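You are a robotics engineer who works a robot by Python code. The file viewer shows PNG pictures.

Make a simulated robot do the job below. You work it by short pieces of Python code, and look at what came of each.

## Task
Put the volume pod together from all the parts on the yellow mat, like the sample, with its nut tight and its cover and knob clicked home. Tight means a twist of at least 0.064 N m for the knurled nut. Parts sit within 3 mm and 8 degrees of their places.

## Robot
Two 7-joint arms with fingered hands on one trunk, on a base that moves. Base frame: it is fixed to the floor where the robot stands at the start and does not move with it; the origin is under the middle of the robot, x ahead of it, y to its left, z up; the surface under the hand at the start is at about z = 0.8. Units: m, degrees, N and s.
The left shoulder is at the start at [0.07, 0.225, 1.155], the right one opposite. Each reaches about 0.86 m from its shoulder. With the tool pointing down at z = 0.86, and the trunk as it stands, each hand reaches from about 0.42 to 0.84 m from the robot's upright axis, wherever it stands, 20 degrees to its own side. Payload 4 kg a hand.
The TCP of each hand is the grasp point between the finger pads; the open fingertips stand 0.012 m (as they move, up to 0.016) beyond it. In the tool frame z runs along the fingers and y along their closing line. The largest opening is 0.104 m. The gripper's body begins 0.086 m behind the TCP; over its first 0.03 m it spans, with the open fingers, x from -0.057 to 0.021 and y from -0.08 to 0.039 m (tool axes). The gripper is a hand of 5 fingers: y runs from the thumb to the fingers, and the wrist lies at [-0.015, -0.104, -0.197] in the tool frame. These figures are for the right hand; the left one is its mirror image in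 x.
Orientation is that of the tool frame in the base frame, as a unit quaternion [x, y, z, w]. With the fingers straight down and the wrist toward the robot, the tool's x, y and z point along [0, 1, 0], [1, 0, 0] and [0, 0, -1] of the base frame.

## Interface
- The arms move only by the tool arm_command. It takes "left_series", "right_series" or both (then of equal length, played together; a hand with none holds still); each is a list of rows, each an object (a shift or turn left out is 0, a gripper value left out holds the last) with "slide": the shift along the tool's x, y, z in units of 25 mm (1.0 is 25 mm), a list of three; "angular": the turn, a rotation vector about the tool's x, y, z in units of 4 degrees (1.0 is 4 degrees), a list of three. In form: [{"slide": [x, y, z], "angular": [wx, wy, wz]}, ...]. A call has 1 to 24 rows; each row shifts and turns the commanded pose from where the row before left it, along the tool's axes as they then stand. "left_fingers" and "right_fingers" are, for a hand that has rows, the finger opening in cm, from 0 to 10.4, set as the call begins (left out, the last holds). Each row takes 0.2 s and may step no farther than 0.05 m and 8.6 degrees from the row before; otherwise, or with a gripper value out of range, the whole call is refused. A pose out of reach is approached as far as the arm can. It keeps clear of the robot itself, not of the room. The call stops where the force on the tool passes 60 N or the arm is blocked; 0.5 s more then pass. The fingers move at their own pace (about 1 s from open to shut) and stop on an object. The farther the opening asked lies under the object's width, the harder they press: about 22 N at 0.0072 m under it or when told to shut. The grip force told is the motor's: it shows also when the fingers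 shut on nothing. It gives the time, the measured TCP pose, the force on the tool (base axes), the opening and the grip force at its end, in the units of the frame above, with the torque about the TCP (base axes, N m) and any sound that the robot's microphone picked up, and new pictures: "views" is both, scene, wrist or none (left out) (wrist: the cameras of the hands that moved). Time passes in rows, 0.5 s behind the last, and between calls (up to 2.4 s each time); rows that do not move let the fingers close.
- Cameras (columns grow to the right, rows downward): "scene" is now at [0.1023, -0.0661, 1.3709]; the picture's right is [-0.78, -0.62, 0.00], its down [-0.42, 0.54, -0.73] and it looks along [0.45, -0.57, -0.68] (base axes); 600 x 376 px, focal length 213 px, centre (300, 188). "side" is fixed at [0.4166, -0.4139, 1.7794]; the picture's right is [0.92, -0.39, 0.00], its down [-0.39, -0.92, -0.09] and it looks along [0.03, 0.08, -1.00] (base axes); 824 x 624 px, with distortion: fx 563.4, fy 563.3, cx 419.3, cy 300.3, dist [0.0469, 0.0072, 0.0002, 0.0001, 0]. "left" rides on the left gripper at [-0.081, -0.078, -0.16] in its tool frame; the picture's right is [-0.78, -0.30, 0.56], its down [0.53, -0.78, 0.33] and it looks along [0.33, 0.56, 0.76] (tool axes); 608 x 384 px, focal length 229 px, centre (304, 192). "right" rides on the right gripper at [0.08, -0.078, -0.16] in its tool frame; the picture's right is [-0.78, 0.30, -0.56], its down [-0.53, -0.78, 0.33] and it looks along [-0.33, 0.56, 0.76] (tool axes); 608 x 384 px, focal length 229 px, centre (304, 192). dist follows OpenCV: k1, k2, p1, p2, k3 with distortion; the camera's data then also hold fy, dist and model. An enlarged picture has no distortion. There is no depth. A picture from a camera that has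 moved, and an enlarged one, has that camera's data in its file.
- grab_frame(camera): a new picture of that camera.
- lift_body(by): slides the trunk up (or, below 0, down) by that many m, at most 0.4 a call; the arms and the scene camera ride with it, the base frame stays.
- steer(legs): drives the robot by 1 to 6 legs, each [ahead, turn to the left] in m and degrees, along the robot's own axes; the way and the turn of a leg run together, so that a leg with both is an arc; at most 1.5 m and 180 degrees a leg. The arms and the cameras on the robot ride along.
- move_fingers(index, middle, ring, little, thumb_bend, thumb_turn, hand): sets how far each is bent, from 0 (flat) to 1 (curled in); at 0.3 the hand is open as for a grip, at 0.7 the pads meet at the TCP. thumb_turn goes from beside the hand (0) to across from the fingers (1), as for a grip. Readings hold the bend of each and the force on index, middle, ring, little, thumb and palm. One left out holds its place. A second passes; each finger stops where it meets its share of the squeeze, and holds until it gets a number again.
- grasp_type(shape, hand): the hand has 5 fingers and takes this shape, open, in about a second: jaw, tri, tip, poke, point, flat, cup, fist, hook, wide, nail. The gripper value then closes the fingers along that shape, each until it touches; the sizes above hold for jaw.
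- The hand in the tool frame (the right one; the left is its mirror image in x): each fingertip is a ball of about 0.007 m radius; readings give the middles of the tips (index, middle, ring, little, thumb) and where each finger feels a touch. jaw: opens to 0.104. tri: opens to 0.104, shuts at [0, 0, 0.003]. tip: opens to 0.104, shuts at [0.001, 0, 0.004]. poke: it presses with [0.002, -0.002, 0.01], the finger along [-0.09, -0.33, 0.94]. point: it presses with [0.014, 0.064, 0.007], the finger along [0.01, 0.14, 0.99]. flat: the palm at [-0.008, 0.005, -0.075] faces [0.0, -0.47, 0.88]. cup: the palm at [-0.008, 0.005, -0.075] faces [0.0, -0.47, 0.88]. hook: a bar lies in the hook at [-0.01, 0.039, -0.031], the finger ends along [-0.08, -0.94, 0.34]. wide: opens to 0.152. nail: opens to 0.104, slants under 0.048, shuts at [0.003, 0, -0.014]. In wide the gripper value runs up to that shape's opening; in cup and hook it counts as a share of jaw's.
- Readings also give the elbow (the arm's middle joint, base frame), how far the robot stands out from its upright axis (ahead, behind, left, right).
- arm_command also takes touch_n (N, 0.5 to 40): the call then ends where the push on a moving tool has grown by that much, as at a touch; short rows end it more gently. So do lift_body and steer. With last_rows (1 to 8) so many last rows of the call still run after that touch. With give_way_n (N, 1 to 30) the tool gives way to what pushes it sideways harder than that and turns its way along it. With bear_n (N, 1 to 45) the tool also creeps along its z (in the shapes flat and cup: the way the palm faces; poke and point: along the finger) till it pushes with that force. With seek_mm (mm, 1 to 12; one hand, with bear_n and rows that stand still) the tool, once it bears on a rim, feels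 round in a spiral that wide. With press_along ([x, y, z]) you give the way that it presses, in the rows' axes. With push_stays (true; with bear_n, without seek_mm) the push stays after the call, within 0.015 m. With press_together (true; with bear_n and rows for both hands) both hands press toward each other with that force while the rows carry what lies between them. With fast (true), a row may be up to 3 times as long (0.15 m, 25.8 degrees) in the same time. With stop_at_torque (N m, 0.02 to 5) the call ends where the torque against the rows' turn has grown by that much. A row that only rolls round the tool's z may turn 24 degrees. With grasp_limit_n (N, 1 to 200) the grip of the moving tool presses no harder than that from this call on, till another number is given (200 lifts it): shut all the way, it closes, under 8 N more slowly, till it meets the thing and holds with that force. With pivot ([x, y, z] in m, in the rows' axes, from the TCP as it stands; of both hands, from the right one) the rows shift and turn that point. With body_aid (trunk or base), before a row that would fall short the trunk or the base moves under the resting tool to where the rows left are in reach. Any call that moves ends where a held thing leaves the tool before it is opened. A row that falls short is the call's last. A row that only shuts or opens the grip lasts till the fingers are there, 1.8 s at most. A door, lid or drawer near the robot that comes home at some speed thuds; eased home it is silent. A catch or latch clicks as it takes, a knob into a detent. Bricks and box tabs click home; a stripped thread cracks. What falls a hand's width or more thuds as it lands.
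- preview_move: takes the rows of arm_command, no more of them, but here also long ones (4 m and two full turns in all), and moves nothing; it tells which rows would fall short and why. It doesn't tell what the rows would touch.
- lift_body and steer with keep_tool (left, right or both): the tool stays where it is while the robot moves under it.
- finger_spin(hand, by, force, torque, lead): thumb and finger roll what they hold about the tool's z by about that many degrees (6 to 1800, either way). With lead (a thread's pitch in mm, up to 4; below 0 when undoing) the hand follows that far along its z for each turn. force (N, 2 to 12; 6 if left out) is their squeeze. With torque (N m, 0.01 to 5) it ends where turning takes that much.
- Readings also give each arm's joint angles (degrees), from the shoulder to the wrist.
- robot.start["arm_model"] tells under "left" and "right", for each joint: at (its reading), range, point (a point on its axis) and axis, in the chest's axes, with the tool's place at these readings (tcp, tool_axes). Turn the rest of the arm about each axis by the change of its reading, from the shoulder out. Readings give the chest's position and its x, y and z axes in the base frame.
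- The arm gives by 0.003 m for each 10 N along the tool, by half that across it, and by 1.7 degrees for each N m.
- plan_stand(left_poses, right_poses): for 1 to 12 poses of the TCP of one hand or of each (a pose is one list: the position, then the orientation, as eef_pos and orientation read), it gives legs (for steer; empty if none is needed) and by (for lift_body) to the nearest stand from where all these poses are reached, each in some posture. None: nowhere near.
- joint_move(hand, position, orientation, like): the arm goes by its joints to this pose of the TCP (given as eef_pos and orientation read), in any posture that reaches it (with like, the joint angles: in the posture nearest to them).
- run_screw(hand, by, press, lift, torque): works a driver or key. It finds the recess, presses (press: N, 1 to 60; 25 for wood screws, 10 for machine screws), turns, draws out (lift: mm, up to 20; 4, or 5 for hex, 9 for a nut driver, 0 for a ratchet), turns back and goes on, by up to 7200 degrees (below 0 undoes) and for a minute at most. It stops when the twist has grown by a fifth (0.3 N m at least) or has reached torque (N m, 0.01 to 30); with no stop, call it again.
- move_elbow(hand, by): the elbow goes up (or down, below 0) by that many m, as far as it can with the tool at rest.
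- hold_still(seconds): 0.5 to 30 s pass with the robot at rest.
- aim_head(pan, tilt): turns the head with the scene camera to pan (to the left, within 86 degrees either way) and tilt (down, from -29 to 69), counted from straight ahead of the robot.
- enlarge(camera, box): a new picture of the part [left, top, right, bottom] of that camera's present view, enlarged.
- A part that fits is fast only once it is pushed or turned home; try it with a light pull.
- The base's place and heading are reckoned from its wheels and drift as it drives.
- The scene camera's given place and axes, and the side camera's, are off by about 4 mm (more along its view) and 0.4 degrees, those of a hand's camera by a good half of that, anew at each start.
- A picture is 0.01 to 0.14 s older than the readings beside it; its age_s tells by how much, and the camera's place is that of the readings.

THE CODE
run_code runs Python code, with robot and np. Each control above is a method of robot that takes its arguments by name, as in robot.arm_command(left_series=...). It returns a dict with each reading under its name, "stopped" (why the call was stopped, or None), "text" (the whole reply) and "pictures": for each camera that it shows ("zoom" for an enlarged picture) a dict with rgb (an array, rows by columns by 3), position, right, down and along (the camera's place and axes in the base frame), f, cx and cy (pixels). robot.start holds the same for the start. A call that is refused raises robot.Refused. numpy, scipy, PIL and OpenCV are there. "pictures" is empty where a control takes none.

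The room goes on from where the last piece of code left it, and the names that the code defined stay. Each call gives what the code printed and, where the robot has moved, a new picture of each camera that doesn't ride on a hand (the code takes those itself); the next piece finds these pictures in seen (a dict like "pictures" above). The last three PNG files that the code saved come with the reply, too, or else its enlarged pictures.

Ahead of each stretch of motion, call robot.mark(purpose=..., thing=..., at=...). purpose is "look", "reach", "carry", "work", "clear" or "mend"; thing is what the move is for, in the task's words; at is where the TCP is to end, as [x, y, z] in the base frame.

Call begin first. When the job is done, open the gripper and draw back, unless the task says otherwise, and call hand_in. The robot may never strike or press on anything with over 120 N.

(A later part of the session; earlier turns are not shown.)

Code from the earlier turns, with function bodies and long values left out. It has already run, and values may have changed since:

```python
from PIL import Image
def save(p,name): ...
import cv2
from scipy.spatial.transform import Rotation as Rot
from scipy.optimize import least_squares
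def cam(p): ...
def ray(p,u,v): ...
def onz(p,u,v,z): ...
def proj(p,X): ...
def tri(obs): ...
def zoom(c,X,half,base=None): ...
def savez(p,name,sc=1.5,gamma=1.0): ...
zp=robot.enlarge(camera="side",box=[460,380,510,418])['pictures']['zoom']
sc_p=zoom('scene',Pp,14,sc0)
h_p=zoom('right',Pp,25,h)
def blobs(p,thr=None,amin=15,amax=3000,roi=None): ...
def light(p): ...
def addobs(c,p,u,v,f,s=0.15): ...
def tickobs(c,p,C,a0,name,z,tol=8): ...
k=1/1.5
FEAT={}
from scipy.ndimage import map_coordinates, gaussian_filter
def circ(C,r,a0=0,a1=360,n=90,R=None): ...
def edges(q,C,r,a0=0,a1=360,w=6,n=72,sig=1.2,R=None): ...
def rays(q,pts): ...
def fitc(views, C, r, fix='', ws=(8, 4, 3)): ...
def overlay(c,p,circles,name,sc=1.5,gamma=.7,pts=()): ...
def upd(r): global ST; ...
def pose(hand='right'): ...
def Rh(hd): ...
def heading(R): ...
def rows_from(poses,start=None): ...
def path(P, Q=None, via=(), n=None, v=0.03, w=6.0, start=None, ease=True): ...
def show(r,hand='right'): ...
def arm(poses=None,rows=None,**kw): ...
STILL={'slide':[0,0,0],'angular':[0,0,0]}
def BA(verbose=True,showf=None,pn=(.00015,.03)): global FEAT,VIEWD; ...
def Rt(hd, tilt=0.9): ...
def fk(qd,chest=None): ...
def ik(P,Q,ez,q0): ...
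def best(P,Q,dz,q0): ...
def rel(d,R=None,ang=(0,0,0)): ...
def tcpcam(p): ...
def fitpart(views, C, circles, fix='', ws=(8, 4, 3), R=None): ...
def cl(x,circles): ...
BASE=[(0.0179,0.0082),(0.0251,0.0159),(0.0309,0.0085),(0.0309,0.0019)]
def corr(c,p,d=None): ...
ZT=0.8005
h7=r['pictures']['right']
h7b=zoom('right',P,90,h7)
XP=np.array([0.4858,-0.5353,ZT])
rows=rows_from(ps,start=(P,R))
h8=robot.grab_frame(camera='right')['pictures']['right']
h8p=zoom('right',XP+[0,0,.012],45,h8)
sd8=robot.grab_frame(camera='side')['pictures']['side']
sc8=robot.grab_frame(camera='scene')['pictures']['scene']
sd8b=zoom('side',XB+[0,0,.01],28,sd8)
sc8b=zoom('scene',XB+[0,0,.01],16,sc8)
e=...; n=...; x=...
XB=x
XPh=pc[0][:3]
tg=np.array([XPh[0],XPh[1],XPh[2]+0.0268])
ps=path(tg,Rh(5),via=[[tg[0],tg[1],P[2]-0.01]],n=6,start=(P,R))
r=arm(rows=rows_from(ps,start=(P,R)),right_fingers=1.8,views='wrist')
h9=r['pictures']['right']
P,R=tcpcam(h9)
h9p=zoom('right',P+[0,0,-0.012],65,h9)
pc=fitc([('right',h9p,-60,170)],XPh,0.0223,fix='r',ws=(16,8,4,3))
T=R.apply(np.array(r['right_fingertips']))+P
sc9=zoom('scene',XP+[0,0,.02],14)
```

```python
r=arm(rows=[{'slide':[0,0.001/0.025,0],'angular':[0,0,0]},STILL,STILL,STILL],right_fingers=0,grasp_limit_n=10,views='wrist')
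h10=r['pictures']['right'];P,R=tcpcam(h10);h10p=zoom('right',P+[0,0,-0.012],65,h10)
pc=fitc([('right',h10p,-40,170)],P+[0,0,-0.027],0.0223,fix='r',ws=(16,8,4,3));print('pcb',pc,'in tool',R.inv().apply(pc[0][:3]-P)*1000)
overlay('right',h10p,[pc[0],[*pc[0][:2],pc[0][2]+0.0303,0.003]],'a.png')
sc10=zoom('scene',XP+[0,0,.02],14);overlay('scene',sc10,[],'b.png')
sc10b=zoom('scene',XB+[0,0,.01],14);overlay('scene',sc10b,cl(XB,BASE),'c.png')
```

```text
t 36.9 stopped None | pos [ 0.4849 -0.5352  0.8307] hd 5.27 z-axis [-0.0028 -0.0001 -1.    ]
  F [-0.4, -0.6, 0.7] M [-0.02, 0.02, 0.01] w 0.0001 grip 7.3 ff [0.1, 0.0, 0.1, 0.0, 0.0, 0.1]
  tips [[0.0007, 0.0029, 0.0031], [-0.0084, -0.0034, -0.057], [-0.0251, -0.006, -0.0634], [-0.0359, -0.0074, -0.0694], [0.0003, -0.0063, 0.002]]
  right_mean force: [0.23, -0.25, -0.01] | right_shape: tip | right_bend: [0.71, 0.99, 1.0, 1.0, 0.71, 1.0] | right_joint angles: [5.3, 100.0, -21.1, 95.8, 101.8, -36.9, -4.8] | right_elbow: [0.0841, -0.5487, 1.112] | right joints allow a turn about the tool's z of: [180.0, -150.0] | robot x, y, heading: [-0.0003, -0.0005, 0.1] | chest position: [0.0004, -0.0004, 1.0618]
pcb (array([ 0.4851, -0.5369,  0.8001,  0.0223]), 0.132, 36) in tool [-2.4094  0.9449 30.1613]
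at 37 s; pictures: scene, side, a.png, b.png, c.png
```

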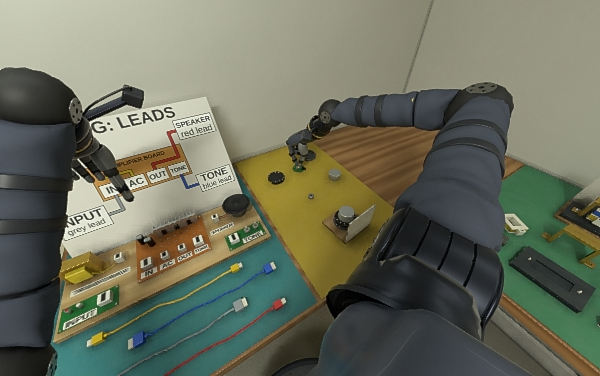

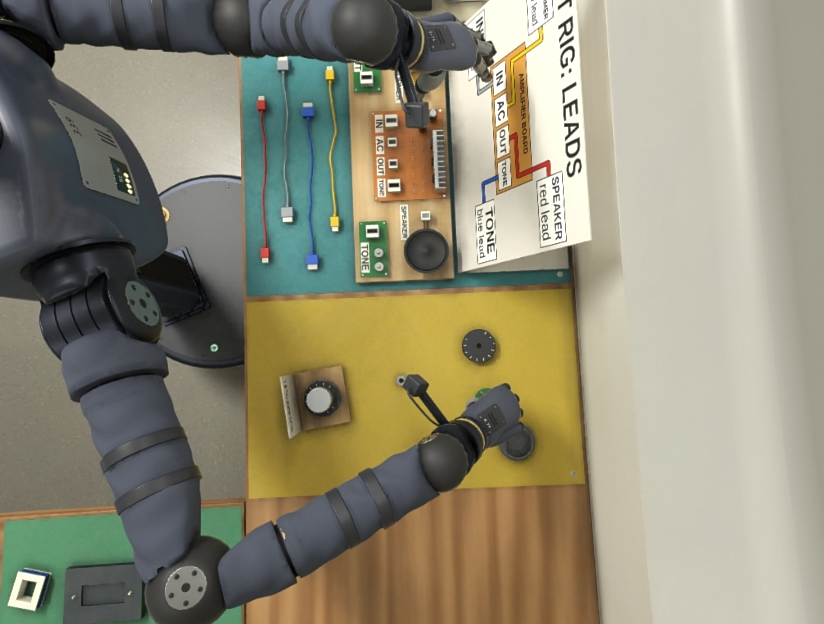

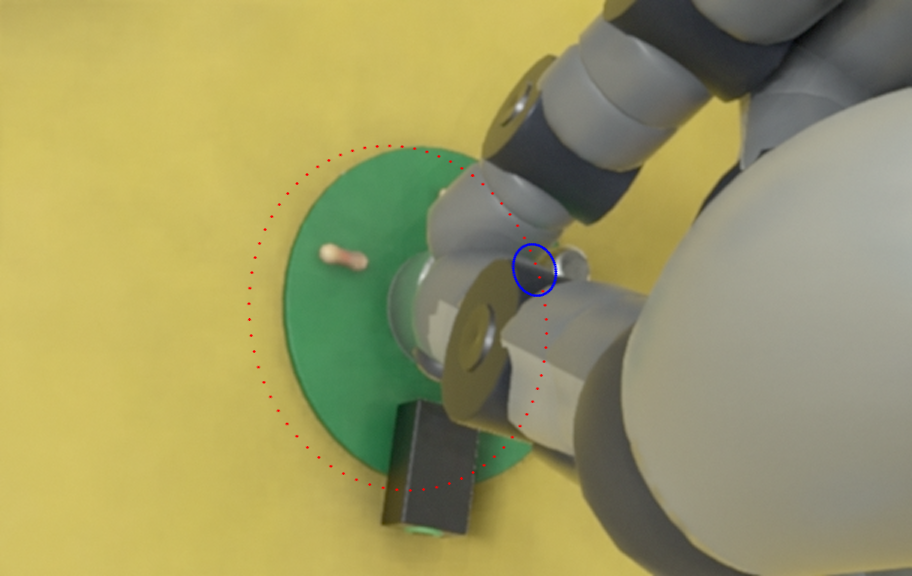

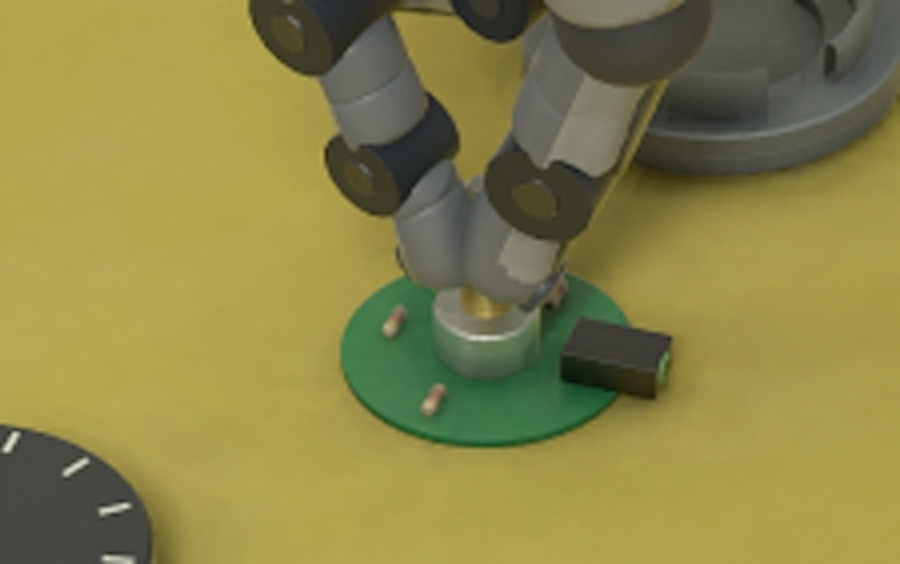

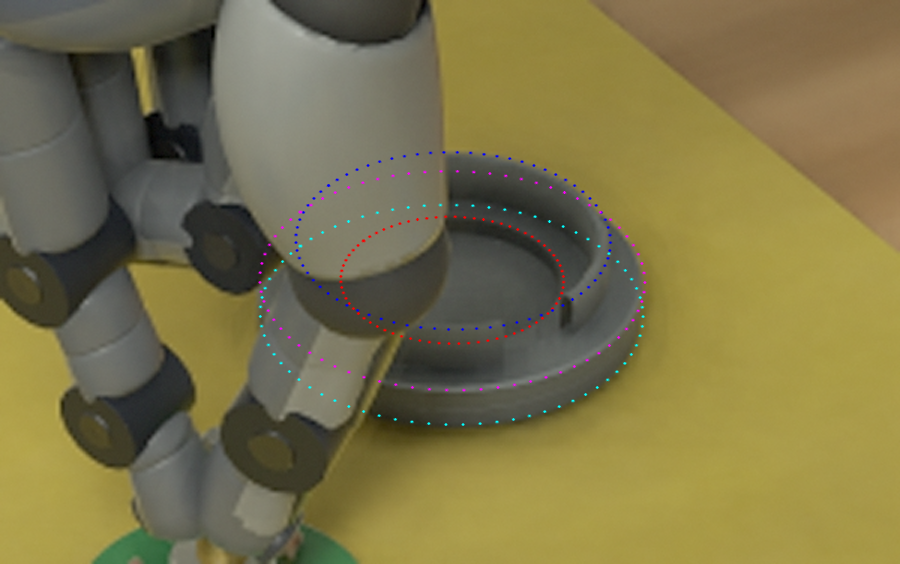

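```python
P,R=tcpcam(h10p)
pc10=fitc([('right',h10p,10,170)],P+R.apply([-0.006,0,0.027]),0.0223,fix='r',ws=(16,8,4,3));print('pcb',pc10,'in tool',R.inv().apply(pc10[0][:3]-P)*1000)
def fitball(p,u,v,rp,a0,a1,w=8):
    img=np.stack([gaussian_filter(np.asarray(p['rgb'])[:,:,i].astype(np.float32),1.0) for i in range(3)],2)
    x=np.array([u,v,rp],float)
    for ww in (w,4,3):
        pts=[];s=np.arange(-ww,ww+.01,.25)
        for a in np.radians(np.arange(a0,a1,4.)):
            nn=np.array([np.cos(a),np.sin(a)]);xy=x[:2]-.5+(x[2]+s[:,None])*nn
            vv=np.stack([map_coordinates(img[:,:,i],[xy[:,1],xy[:,0]],order=1) for i in range(3)],1)
            g=np.convolve(np.linalg.norm(np.gradient(vv,axis=0),axis=1),np.ones(5)/5,'same');pts.append(xy[g.argmax()]+.5)
        pts=np.array(pts);x=least_squares(lambda y:np.linalg.norm(pts-y[:2],axis=1)-y[2],x,loss='cauchy',f_scale=.5).x
    return x,pts
def crop(p,u,v,hw,sc=5,balls=(),gamma=.7):
    a=255*(np.asarray(p['rgb']).astype(np.float32)/255)**gamma
    M=np.array([[sc,0,-(u-hw)*sc+(sc-1)/2],[0,sc,-(v-hw)*sc+(sc-1)/2]],float)
    a=np.clip(cv2.warpAffine(a,M,(2*hw*sc,2*hw*sc),flags=cv2.INTER_CUBIC),0,255).astype(np.uint8)
    for b in balls: cv2.circle(a,(int((b[0]-u+hw)*sc),int((b[1]-v+hw)*sc)),int(b[2]*sc),(255,0,0),1)
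    return a
bi,_=fitball(h9p,519*k,158*k,34,50,200);bt,_=fitball(h9p,440*k,402*k,46,130,300)
si,_=fitball(sc9,391*k,217*k,28,-10,140);st,_=fitball(sc9,575*k,285*k,32,80,210)
print(bi,bt,si,st)
Image.fromarray(np.vstack([np.hstack([crop(h9p,int(bi[0]),int(bi[1]),64,4,[bi]),crop(h9p,int(bt[0]),int(bt[1]),64,4,[bt])]),np.hstack([crop(sc9,int(si[0]),int(si[1]),64,4,[si]),crop(sc9,int(st[0]),int(st[1]),64,4,[st])])])).save('a.png')
# align the two cameras on the board, then triangulate the balls
P9,R9=tcpcam(h9p)
ph=fitc([('right',h9p,-60,170)],[0.4843,-0.5341,0.8043],0.0223,fix='r',ws=(4,3))[0]
psn=fitc([('scene',sc9,-10,60),('scene',sc9,60,190)],[*XP[:2],0.8026],0.0223,fix='rz',ws=(8,4,3))[0]
qh=corr('right',h9p);qs=corr('scene',sc9)
top=ph[:3]+[0,0,0.0303];o,d=ray(qs,472*k,210*k);miss=(top-o)-d*((top-o)@d);qs['position']=qs['position']+miss;print('miss',miss*1000)
for nm,a,b in (('index',bi,si),('thumb',bt,st)):
    X,e=tri([(qh,a[0],a[1]),(qs,b[0],b[1])]);print(nm,R9.inv().apply(X-P9)*1000,e,'r',a[2]/qh['f']*((X-qh['position'])@qh['along'])*1000,b[2]/qs['f']*np.linalg.norm(X-qs['position'])*1000)
print('shaft',R9.inv().apply(ph[:3]-P9)*1000)
```

```text
pcb (array([ 0.4864, -0.5399,  0.8027,  0.0223]), 0.062, 71) in tool [-5.5486  1.9173 27.4971]
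[346.259  105.6688  35.8209] [295.1036 270.7045  49.6849] [258.0995 142.994   32.4339] [386.0251 186.4822  35.6134]
miss [-0.1218 -0.6999  0.6351]
index [ 3.9157 13.344   1.0911] [np.float64(0.38), np.float64(0.38)] r 6.468459873369688 7.198129526102763
thumb [  2.5003 -18.6532   0.8446] [np.float64(0.12), np.float64(0.12)] r 8.161231748326221 7.761729648272534
shaft [ 1.1377  0.6315 27.0717]
at 37 s; pictures: a.png
```

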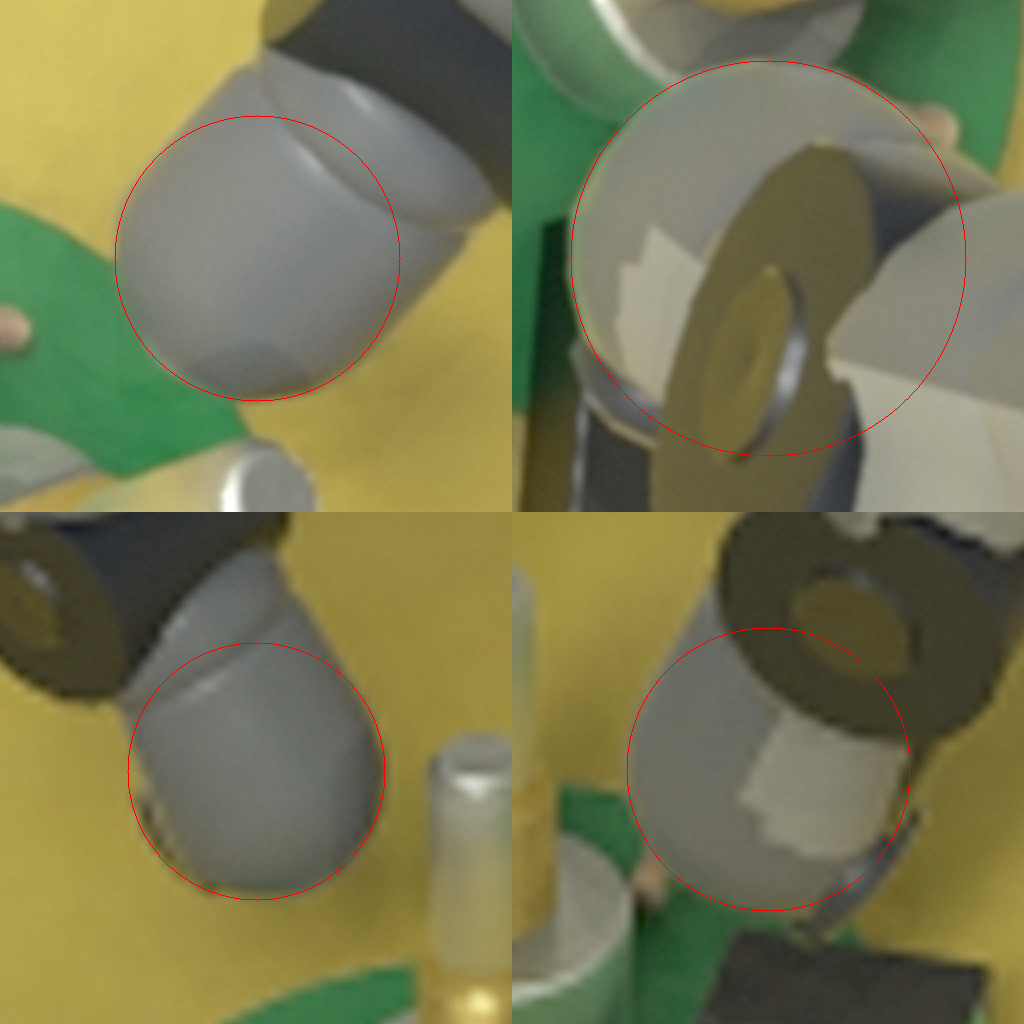

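```python
PTC=np.array([0.0795,-0.0773,-0.160])
P,R=tcpcam(h10p);bt_=R.inv().apply(pc10[0][:3]-P);print('pcb in tool',bt_*1000)
want=np.array([0.0007,-0.0013,0.0192]);d=bt_-want;print(d*1000)
robot.mark(purpose="mend",thing="board with the potentiometer",at=[float(v) for v in P+R.apply(d)])
def trow(d,ang=(0,0,0)): return {'slide':[float(v)/0.025 for v in d],'angular':[float(a)/4 for a in ang]}
r=arm(rows=[STILL,trow([d[0]*.4,d[1]*.4,d[2]*.2]),trow([d[0]*.45,d[1]*.45,d[2]*.45]),trow([d[0]*.15,d[1]*.15,d[2]*.35])],right_fingers=1.5,views='wrist')
def pinchcheck(name='a.png'):
    hp=robot.grab_frame(camera='right')['pictures']['right'];P,R=tcpcam(hp);hz=zoom('right',P+[0,0,-0.008],60,hp)
    return hz,P,R
h11,P,R=pinchcheck()
pc=fitc([('right',h11,-10,170)],P+R.apply(want),0.0223,fix='r',ws=(16,8,4,3));print('pcb',pc,'in tool',R.inv().apply(pc[0][:3]-P)*1000)
T=R.apply(np.array(r['right_fingertips']))+P
overlay('right',h11,[pc[0],[*pc[0][:2],pc[0][2]+0.0303,0.003],[*pc[0][:2],pc[0][2]+0.0198,0.004]],'a.png',pts=[T[0],T[4],pc[0][:3]+[0,0,0.0165]])
sc11=zoom('scene',pc[0][:3]+[0,0,.015],12);overlay('scene',sc11,[],'b.png')
```

```text
pcb in tool [-7.0486  2.3173 27.4971]
[-7.7486  3.6173  8.2971]
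t 38.6 stopped None | pos [ 0.4888 -0.5422  0.8225] hd 4.62 z-axis [-0.0044  0.0041 -1.    ]
  F [-0.3, 0.6, 0.6] M [-0.03, -0.03, 0.0] w 0.0132 grip 0.0 ff [0.1, 0.0, 0.0, 0.0, 0.0, 0.0]
  tips [[0.0002, 0.0142, 0.004], [-0.0088, -0.0043, -0.047], [-0.0246, -0.0072, -0.0561], [-0.0353, -0.0079, -0.0629], [-0.0003, -0.0152, 0.0028]]
  right_shape: tip | right_bend: [0.63, 0.93, 0.95, 0.96, 0.65, 1.0] | right_joint angles: [4.1, 97.4, -19.1, 93.9, 100.0, -38.0, -5.2] | right_elbow: [0.0842, -0.5526, 1.0988] | right joints allow a turn about the tool's z of: [170.0, -100.0] | robot x, y, heading: [-0.0003, -0.0005, 0.1] | chest position: [0.0003, -0.0004, 1.0618]
pcb (array([ 0.4856, -0.5403,  0.8043,  0.0223]), 0.069, 64) in tool [ 0.0532 -1.0368 17.9527]
at 39 s; pictures: scene, side, a.png, b.png
```

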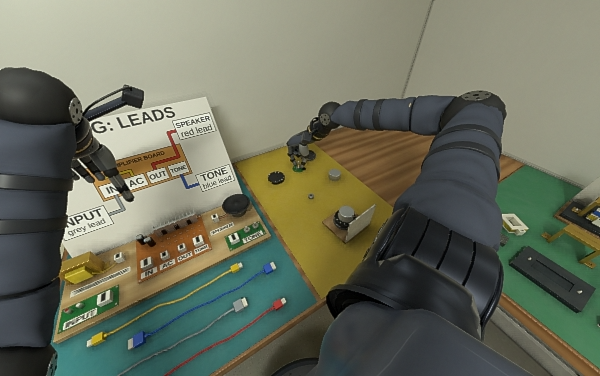

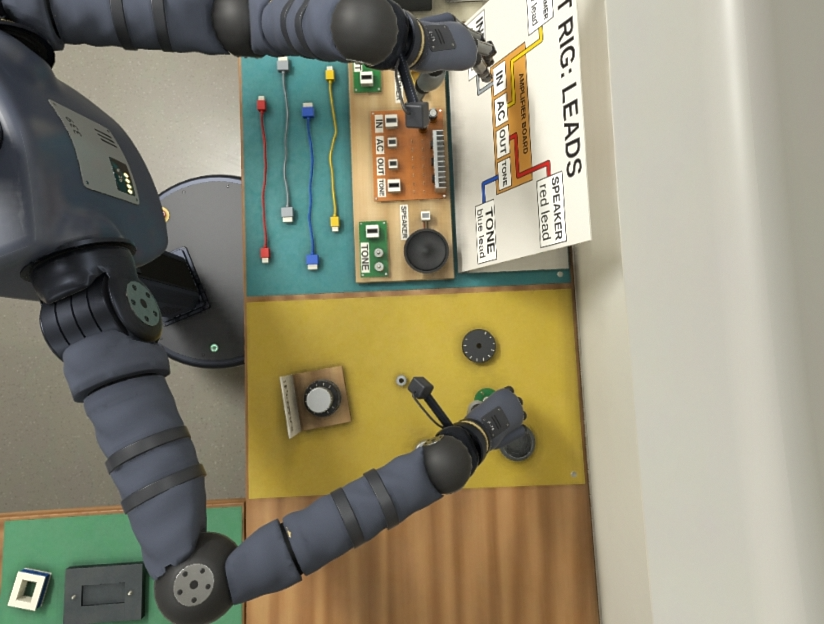

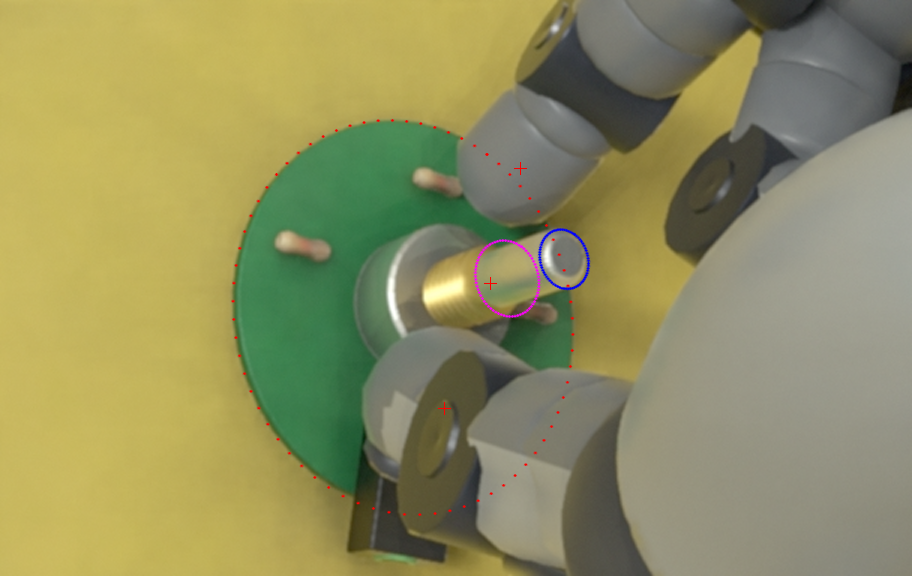

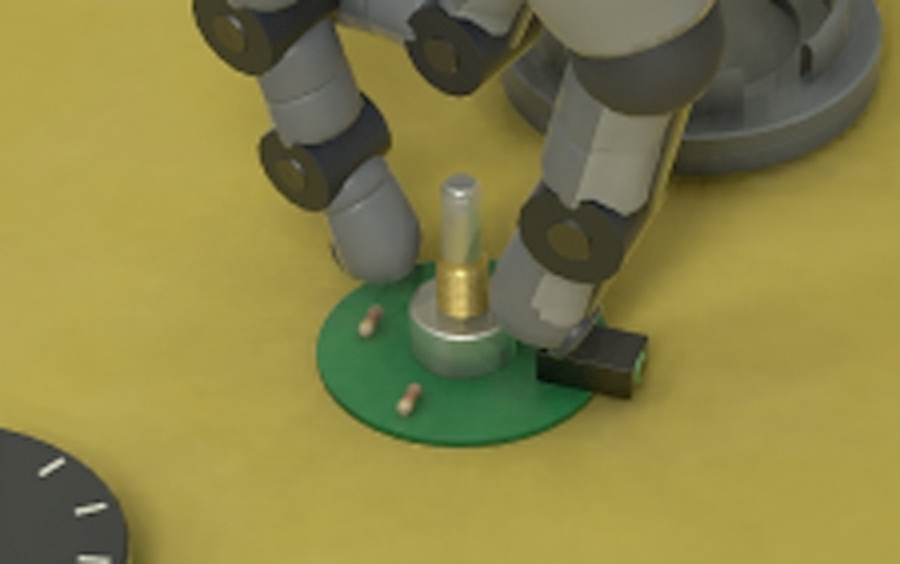

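```python
bi,_=fitball(h11,511*k,170*k,37,50,200);bt,_=fitball(h11,440*k,402*k,52,130,300)
si,_=fitball(sc11,375*k,238*k,31,-10,140);st,_=fitball(sc11,545*k,297*k,35,80,210)
print(bi,bt,si,st)
Image.fromarray(np.vstack([np.hstack([crop(h11,int(bi[0]),int(bi[1]),64,4,[bi]),crop(h11,int(bt[0]),int(bt[1]),64,4,[bt])]),np.hstack([crop(sc11,int(si[0]),int(si[1]),64,4,[si]),crop(sc11,int(st[0]),int(st[1]),64,4,[st])])])).save('a.png')
qh=corr('right',h11);qs=corr('scene',sc11);ph=pc[0]
psn=fitc([('scene',sc11,20,190)],[0.4865,-0.541,0.8026],0.0223,fix='rz',ws=(12,6,3))[0];print(psn)
o=qs['position'];d=psn[:3]-o;d/=np.linalg.norm(d);miss=(ph[:3]-o)-d*((ph[:3]-o)@d);qs['position']=o+miss
print('top proj scene',proj(qs,ph[:3]+[0,0,.0303])*1.5)
for nm,a,b,zz in (('index',bi,si,0.0037),('thumb',bt,st,0.0026)):
    X,e=tri([(qh,a[0],a[1]),(qs,b[0],b[1])]);o,d=ray(qh,a[0],a[1]);ol=R.inv().apply(o-P);dl=R.inv().apply(d)
    print(nm,'two views',R.inv().apply(X-P)*1000,e,'| hand view at read z',(ol+dl*(zz-ol[2])/dl[2])*1000)
print('axis at pinch',R.inv().apply(ph[:3]+[0,0,0.015]-P)*1000)
# depth check of the board from circle + shaft top
o,d=ray(qh,563*k,258*k);print('shaft top, hand view, on dz .0303:',R.inv().apply(o+d*(ph[2]+.0303-o[2])/d[2]-P)*1000)
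```

```text
[345.2142 110.2374  40.6759] [295.1264 271.0553  53.2899] [250.9305 159.6678  30.3106] [363.9847 193.265   38.5288]
[ 0.4868 -0.5394  0.8026  0.0223]
top proj scene [[461.4251 190.9347]]
index two views [ 2.2184 12.7095  0.7461] [np.float64(0.2), np.float64(0.2)] | hand view at read z [ 0.7363 14.1735  3.7   ]
thumb two views [  2.3984 -17.1586  -2.2716] [np.float64(0.16), np.float64(0.16)] | hand view at read z [  0.033 -15.143   2.6  ]
axis at pinch [ 0.1004 -1.0895  2.9528]
shaft top, hand view, on dz .0303: [  0.3283  -1.1174 -12.3465]
at 39 s; pictures: a.png
```

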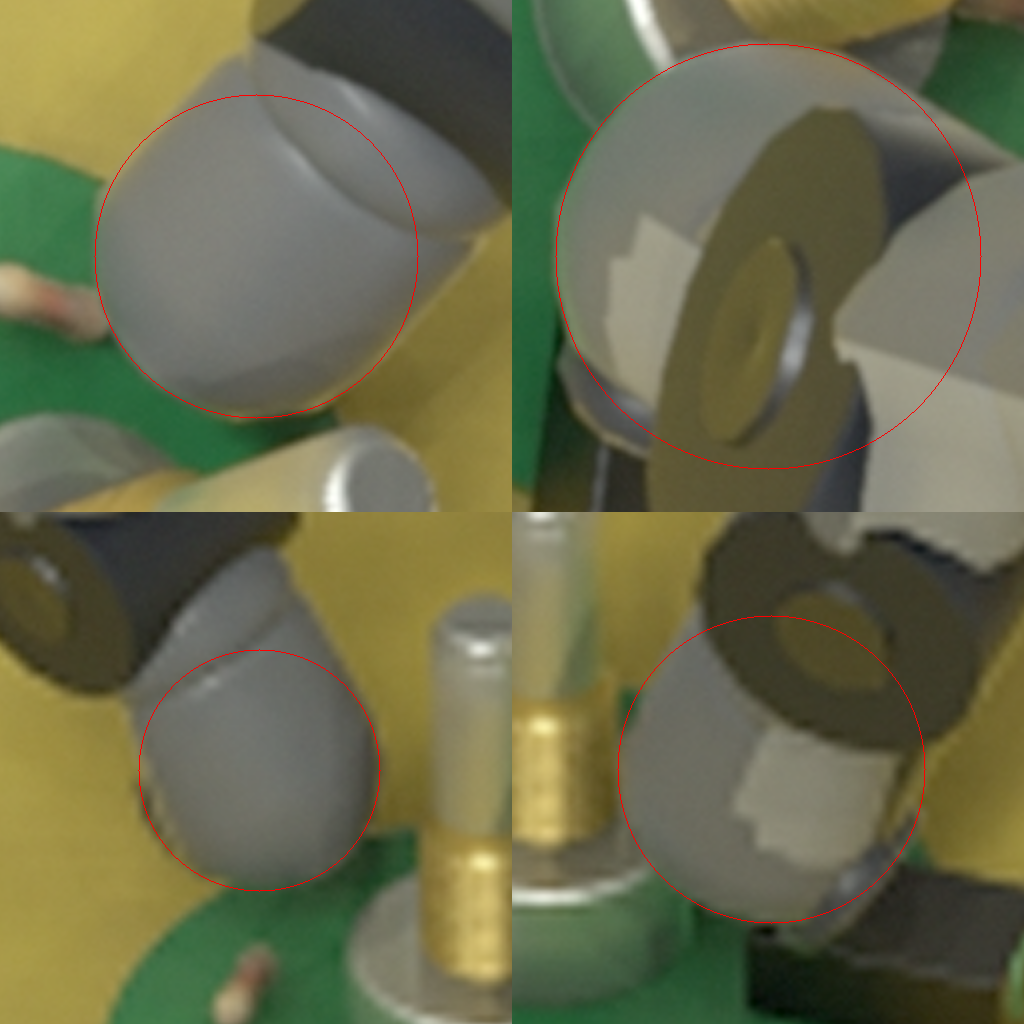

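```python
r=arm(rows=[trow([-0.0009,-0.0006,-0.0013])])
h12,P,R=pinchcheck()
pc=fitc([('right',h12,-10,170)],P+R.apply(want),0.0223,fix='r',ws=(16,8,4,3));print('pcb',pc,'in tool',R.inv().apply(pc[0][:3]-P)*1000,'axis at pinch',R.inv().apply(pc[0][:3]+[0,0,0.016]-P)*1000)
```

```text
t 39.3 stopped None | pos [ 0.4879 -0.5441  0.8223] hd 4.78 z-axis [-0.0029  0.0027 -1.    ]
  F [0.5, 0.0, 0.4] M [-0.02, 0.03, -0.01] w 0.0132 grip 0.0 ff [0.0, 0.0, 0.0, 0.1, 0.0, 0.0]
  tips [[0.0002, 0.0142, 0.004], [-0.0088, -0.0043, -0.047], [-0.0246, -0.0072, -0.0561], [-0.0353, -0.0079, -0.0629], [-0.0003, -0.0152, 0.0028]]
  right_shape: tip | right_bend: [0.63, 0.93, 0.95, 0.96, 0.65, 1.0] | right_joint angles: [4.4, 97.8, -19.6, 93.7, 100.7, -37.9, -5.8] | right_elbow: [0.0886, -0.5537, 1.0979] | right joints allow a turn about the tool's z of: [170.0, -100.0] | robot x, y, heading: [-0.0003, -0.0005, 0.1] | chest position: [0.0004, -0.0005, 1.0618]
pcb (array([ 0.4872, -0.5399,  0.805 ,  0.0223]), 0.08, 67) in tool [ 2.0903 -0.5979 18.3112] axis at pinch [ 2.1105 -0.6397  2.3113]
at 39 s; pictures: scene, side, 114_zoom.png
```

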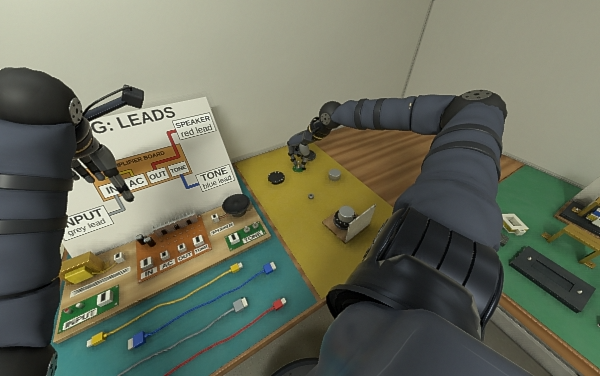

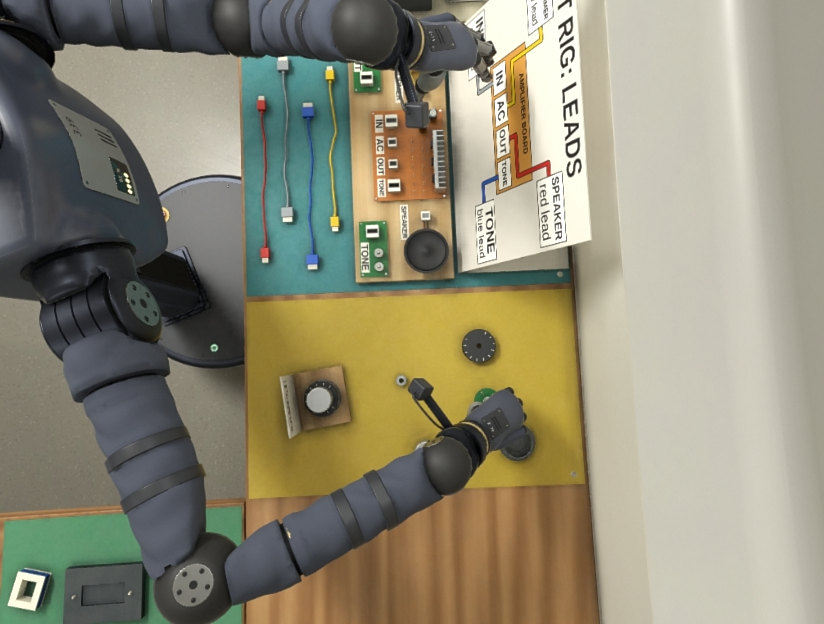

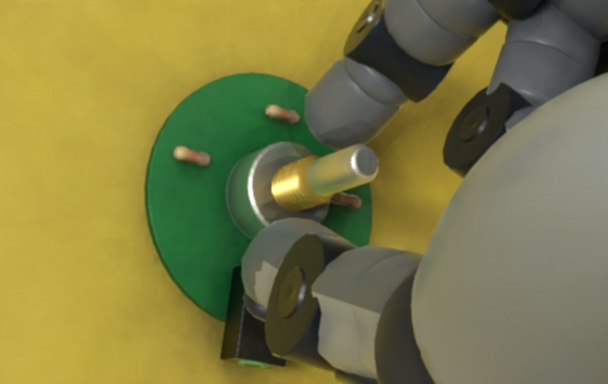

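```python
r=arm(rows=[trow([0.0005,0,-0.0005]),trow([0.0004,0,-0.0005])])
h12,P,R=pinchcheck()
pc=fitc([('right',h12,-10,170)],P+R.apply(want),0.0223,fix='r',ws=(16,8,4,3));print('pcb',pc,'in tool',R.inv().apply(pc[0][:3]-P)*1000,'axis at pinch',R.inv().apply(pc[0][:3]+[0,0,0.016]-P)*1000)
```

```text
t 39.8 stopped None | pos [ 0.4878 -0.5425  0.8241] hd 4.78 z-axis [-0.0029  0.0027 -1.    ]
  F [-0.2, 0.3, -0.4] M [-0.01, -0.02, -0.02] w 0.0132 grip 0.1 ff [0.1, 0.1, 0.0, 0.0, 0.1, 0.0]
  tips [[0.0002, 0.0142, 0.004], [-0.0088, -0.0043, -0.047], [-0.0246, -0.0072, -0.0561], [-0.0353, -0.0079, -0.0629], [-0.0003, -0.0152, 0.0028]]
  right_shape: tip | right_bend: [0.63, 0.93, 0.95, 0.96, 0.65, 1.0] | right_joint angles: [4.6, 98.1, -19.9, 93.9, 100.9, -37.6, -5.7] | right_elbow: [0.0829, -0.5538, 1.1025] | right joints allow a turn about the tool's z of: [170.0, -100.0] | robot x, y, heading: [-0.0003, -0.0005, 0.1] | chest position: [0.0004, -0.0004, 1.0618]
pcb (array([ 0.4852, -0.5405,  0.8025,  0.0223]), 0.082, 66) in tool [ 1.3135 -0.1359 19.6589] axis at pinch [ 1.3563 -0.1968  3.6591]
at 40 s; pictures: scene, side, 118_zoom.png
```

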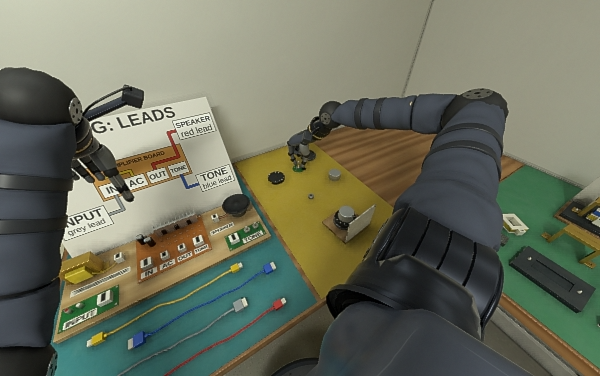

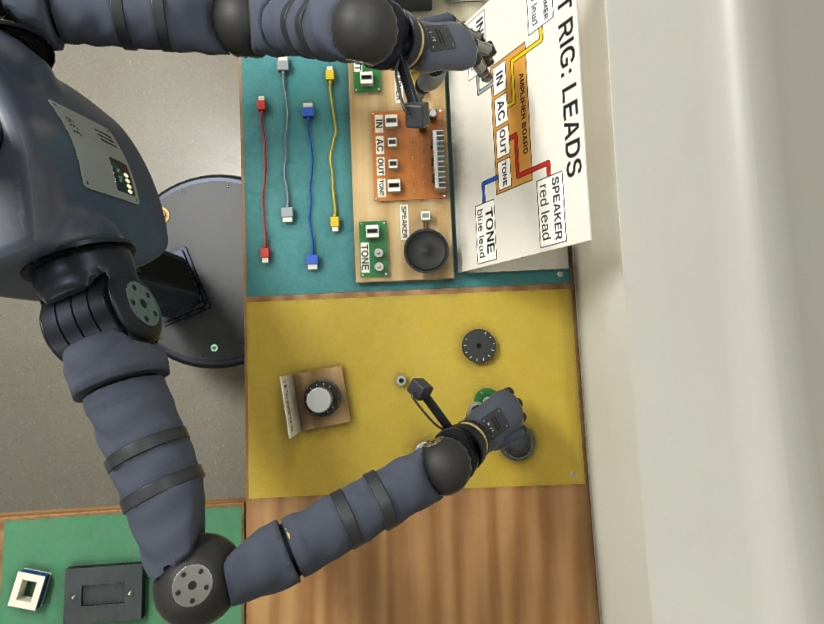

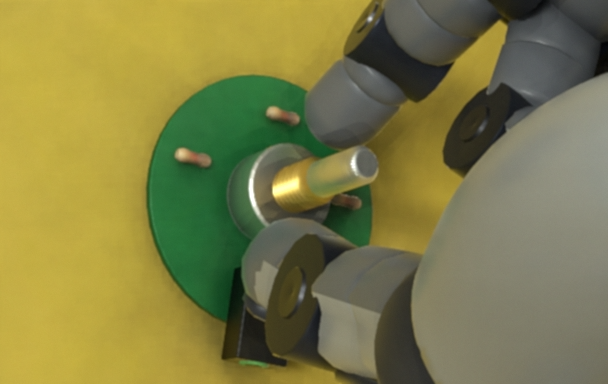

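```python
r=arm(rows=[STILL,STILL],right_fingers=0,grasp_limit_n=4)
h13,P,R=pinchcheck()
pc=fitc([('right',h13,0,170)],P+R.apply([0.0013,0,0.0196]),0.0223,fix='r',ws=(16,8,4,3));print('pcb',pc,'in tool',R.inv().apply(pc[0][:3]-P)*1000)
overlay('right',h13,[pc[0],[*pc[0][:2],pc[0][2]+0.0303,0.003]],'a.png')
sc13=zoom('scene',pc[0][:3]+[0,0,.015],12);overlay('scene',sc13,[],'b.png')
```

```text
t 41.1 stopped None | pos [ 0.4874 -0.5432  0.8236] hd 4.78 z-axis [-0.0029  0.0027 -1.    ]
  F [-0.2, 0.2, 0.7] M [0.02, 0.0, 0.04] w 0.0033 grip 4.0 ff [4.0, 0.0, 0.0, 0.1, 4.1, 0.0]
  tips [[0.0014, 0.0076, 0.0042], [-0.0088, -0.0042, -0.0524], [-0.0255, -0.007, -0.0611], [-0.0361, -0.0059, -0.0659], [0.0004, -0.0104, 0.002]]
  right_mean force: [0.07, 0.27, -0.12] | right_shape: tip | right_bend: [0.69, 0.96, 0.99, 0.99, 0.68, 1.0] | right_touch: [[0.0011, 0.0034, 0.0052], -, -, -, [-0.0004, -0.0052, 0.004]] | right_joint angles: [4.6, 98.1, -19.8, 93.9, 101.0, -37.8, -5.8] | right_elbow: [0.0829, -0.5538, 1.1025] | right joints allow a turn about the tool's z of: [170.0, -100.0] | robot x, y, heading: [-0.0003, -0.0005, 0.1] | chest position: [0.0004, -0.0004, 1.0618]
pcb (array([ 0.4845, -0.5381,  0.8078,  0.0223]), 0.082, 70) in tool [ 2.8454 -2.7855 16.2376]
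at 41 s; pictures: scene, side, a.png, b.png
```

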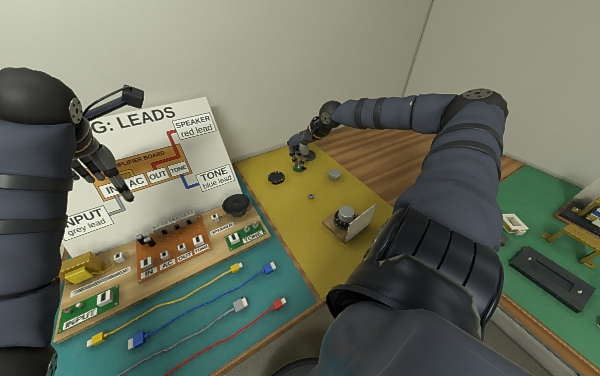

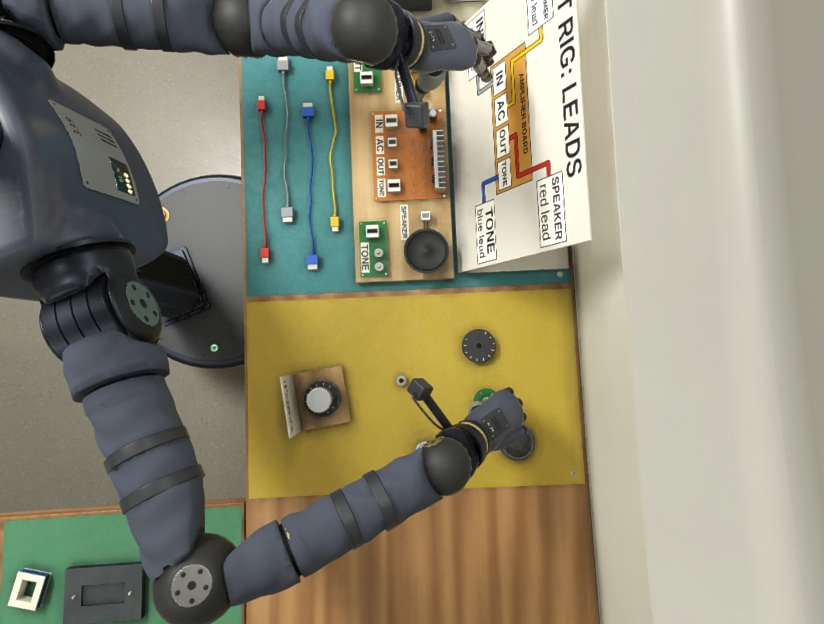

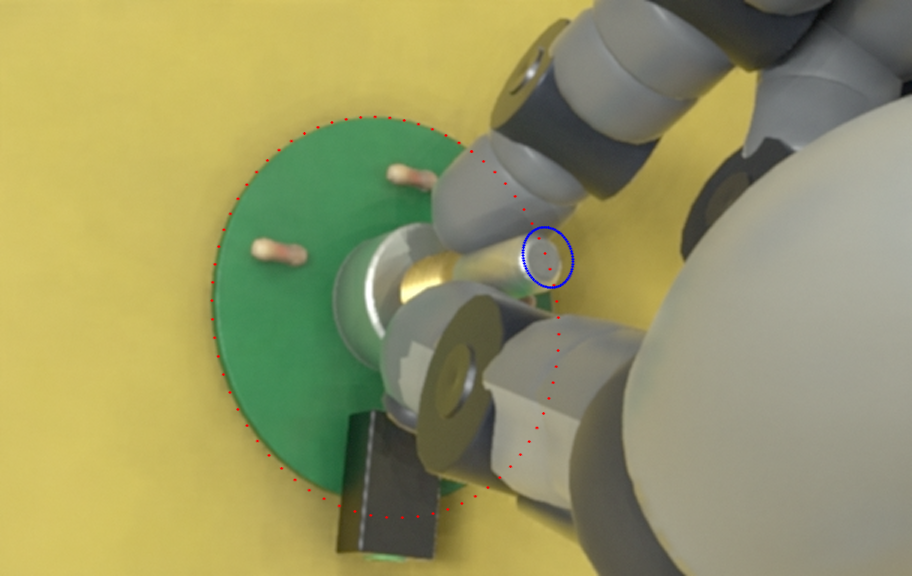

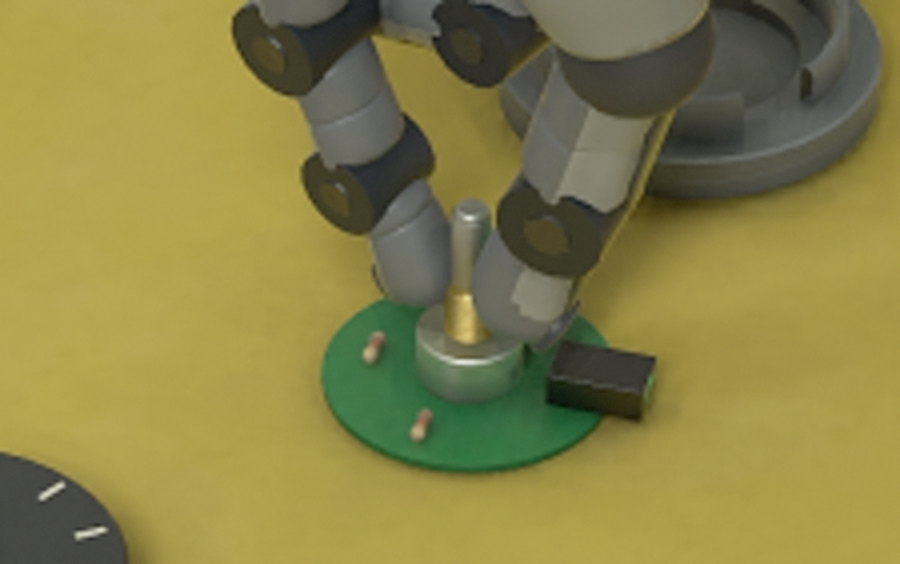

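```python
def sample(p,pts):
    a=np.asarray(p['rgb']).astype(np.float32)
    return np.stack([map_coordinates(a[:,:,i],[pts[:,1]-.5,pts[:,0]-.5],order=1,mode='nearest') for i in range(3)],1)
isY=lambda c:(c[:,0]>c[:,2]*1.8)&(c[:,1]>c[:,2]*1.6)&(c[:,0]>c[:,1]*0.95)&(c[:,0]>70)
isG=lambda c:(c[:,1]>c[:,0]*1.4)&(c[:,1]>c[:,2]*1.15)
def silh(q,C,r,z0,z1,w,tin=None,tout=None,Rp=None,n=120,off=4,arcs=((0,360),)):
    # silhouette edge points of an upright (or Rp-tilted) cylinder; returns pixel points and the height of the circle they belong to
    Rm=np.eye(3) if Rp is None else Rp;out=[];zs=[]
    ol=Rm.T@(q['position']-C);az=np.degrees(np.arctan2(ol[1],ol[0]));hw=np.degrees(np.arccos(min(1,r/np.hypot(ol[0],ol[1]))))
    for z,a0,a1 in ((z0,az-hw,az+hw),(z1,az+hw,az+360-hw)):
        if z is None or a1-a0<5: continue
        Cz=C+Rm@[0,0,z];pts=edges(q,Cz,r,a0,a1,w,n=int(n*(a1-a0)/360)+2,R=Rm)
        if not len(pts): continue
        c=proj(q,Cz)[0];d=pts-c;d/=np.linalg.norm(d,axis=1)[:,None];ok=np.ones(len(pts),bool)
        if tin: ok&=tin(sample(q,pts-off*d))
        if tout: ok&=tout(sample(q,pts+off*d))
        out+=list(pts[ok]);zs+=[z]*int(ok.sum())
    return np.array(out).reshape(-1,2),np.array(zs)
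def fitcyl(views,C,r,z0,z1,tin=None,tout=None,fix='r',ws=(14,7,4,3),pts3=(),tilt=None):
    # x = centre, radius, tilt(2); pts3: (cam,pic,u,v,dz,weight) points on the axis
    x=np.array([*C,r,0,0],float)
    if tilt is not None: x[4:]=tilt
    free=[i for i,c in enumerate('xyzrab') if c not in fix and (i<4 or tilt is not None)]
    RM=lambda x:Rot.from_rotvec([x[4],x[5],0]).as_matrix()
    for w in ws:
        E=[]
        for c,p in views:
            q=corr(c,p);pts,zs=silh(q,x[:3],x[3],z0,z1,w,tin,tout,RM(x));E.append((q['position'],rays(q,pts),zs))
        def res(y):
            xx=x.copy();xx[free]=y;o=[];M=RM(xx)
            for O,D,zs in E:
                Ol=M.T@(O-xx[:3]);Dl=D@M;P=Ol+Dl*((zs-Ol[2])/Dl[:,2])[:,None];o.append((np.linalg.norm(P[:,:2],axis=1)-xx[3])*1000)
            for c,p,u,v,dz,wt in pts3:
                O,D=ray(corr(c,p),u,v);e=xx[:3]+M@[0,0,dz]-O;o.append(np.tile((e-D*(e@D))*1000,wt))
            return np.concatenate(o)
        s=least_squares(res,x[free],loss='cauchy',f_scale=.15,x_scale=1e-3);x[free]=s.x
    return x,round(float(np.median(abs(s.fun))),3),len(s.fun)
f0=fitcyl([('right',h_p),('side',zp),('scene',sc_p)],[0.4858,-0.5353,0.8026],0.0223,-0.0016,0,isG,isY,fix='');print('free r',f0)
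RP=f0[0][3]
for nm,p in (('h12',h12),('h13',h13)):
    P,R=tcpcam(p);f=fitcyl([('right',p)],P+R.apply([0.0013,0,0.0196]),RP,-0.0016,0,isG,isY);print(nm,f,R.inv().apply(f[0][:3]-P)*1000)
q=corr('right',h13);zj=f[0][2]+0.0058
j1,j4,j3=[onz(q,u*k,v*k,zj) for u,v in((372,412),(365,553),(433,558))]
ang=lambda d:np.degrees(np.arctan2(d[1],d[0]))%360
print('jack edge',ang(j4-j1),'jack mid',ang((j3+j4)/2-f[0][:3]),'hand',heading(R))
q=corr('scene',sc10b);cs=fitpart([('scene',sc10b,[(0,-120,-40),(1,-130,-30),(2,-130,-90),(3,150,200)])],XB,BASE,fix='z')[0]
a,b=[onz(q,u*k,v*k,XB[2]+0.0159) for u,v in((503,328),(571,301))];print('gap',ang(a-cs),ang(b-cs),ang((a+b)/2-cs))
q=corr('right',h7b);x7=np.array([0.5058,-0.6204,0.7996]);print('gap end, hand view',ang(onz(q,505*k,432*k,x7[2]+.0159)-x7))
```

```text
free r (array([ 0.4858, -0.5353,  0.8025,  0.0222,  0.    ,  0.    ]), 0.042, 313)
h12 (array([ 0.4868, -0.5415,  0.8001,  0.0222,  0.    ,  0.    ]), 0.008, 72) [ 0.1419  1.3861 22.0787]
h13 (array([ 0.4866, -0.5393,  0.8043,  0.0222,  0.    ,  0.    ]), 0.039, 65) [ 1.3926 -0.7929 19.6955]
jack edge 204.93421287125014 jack mid 201.65941454764922 hand 4.703079700303972
gap 145.33055857658687 175.17113855394294 160.14764970984376
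gap end, hand view 143.48139498394747
at 41 s; pictures: none, as the robot has not moved
```

```python
P,R=tcpcam(h13)
f=fitcyl([('right',h13)],P+R.apply([0.0013,0,0.021]),RP,-0.0016,0,isG,isY,tilt=(0,0),pts3=[('right',h13,543*k,258*k,0.0303,4)]);print(f,R.inv().apply(f[0][:3]-P)*1000,np.degrees(f[0][4:]))
P2,R2=tcpcam(h12)
f2=fitcyl([('right',h12)],P2+R2.apply([0.0013,0,0.021]),RP,-0.0016,0,isG,isY,tilt=(0,0));print(f2,R2.inv().apply(f2[0][:3]-P2)*1000,np.degrees(f2[0][4:]))
print('h12 shaft top proj',proj(corr('right',h12),f2[0][:3]+[0,0,.0303]))
q=corr('right',h13);pts,zs=silh(q,f[0][:3],RP,-0.0016,0,4,isG,isY)
a=cv2.resize(np.asarray(h13['rgb']).astype(np.uint8),None,fx=1.5,fy=1.5)
for (u,v),z in zip(pts,zs): cv2.circle(a,(int(u*1.5),int(v*1.5)),2,(255,0,0) if z==0 else (0,0,255),-1)
Image.fromarray(a).save('a.png')
for nm,p in(('sc11',sc11),('sc13',sc13)): print(nm,fitcyl([('scene',p)],[0.4865,-0.540,0.8025],RP,-0.0016,0,isG,isY,fix='rz'))
```

```text
(array([ 0.4873, -0.5397,  0.8027,  0.0222,  0.0097, -0.015 ]), 0.042, 80) [ 0.9342 -0.1212 21.3142] [ 0.5548 -0.8615]
(array([ 0.4869, -0.5416,  0.7999,  0.0222, -0.0031, -0.0014]), 0.003, 72) [ 0.072   1.4802 22.274 ] [-0.1799 -0.0807]
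h12 shaft top proj [[364.8837 163.9949]]
sc11 (array([ 0.488 , -0.541 ,  0.8025,  0.0222,  0.    ,  0.    ]), 0.059, 70)
sc13 (array([ 0.487 , -0.5411,  0.8025,  0.0222,  0.    ,  0.    ]), 0.17, 73)
at 41 s; pictures: a.png
```

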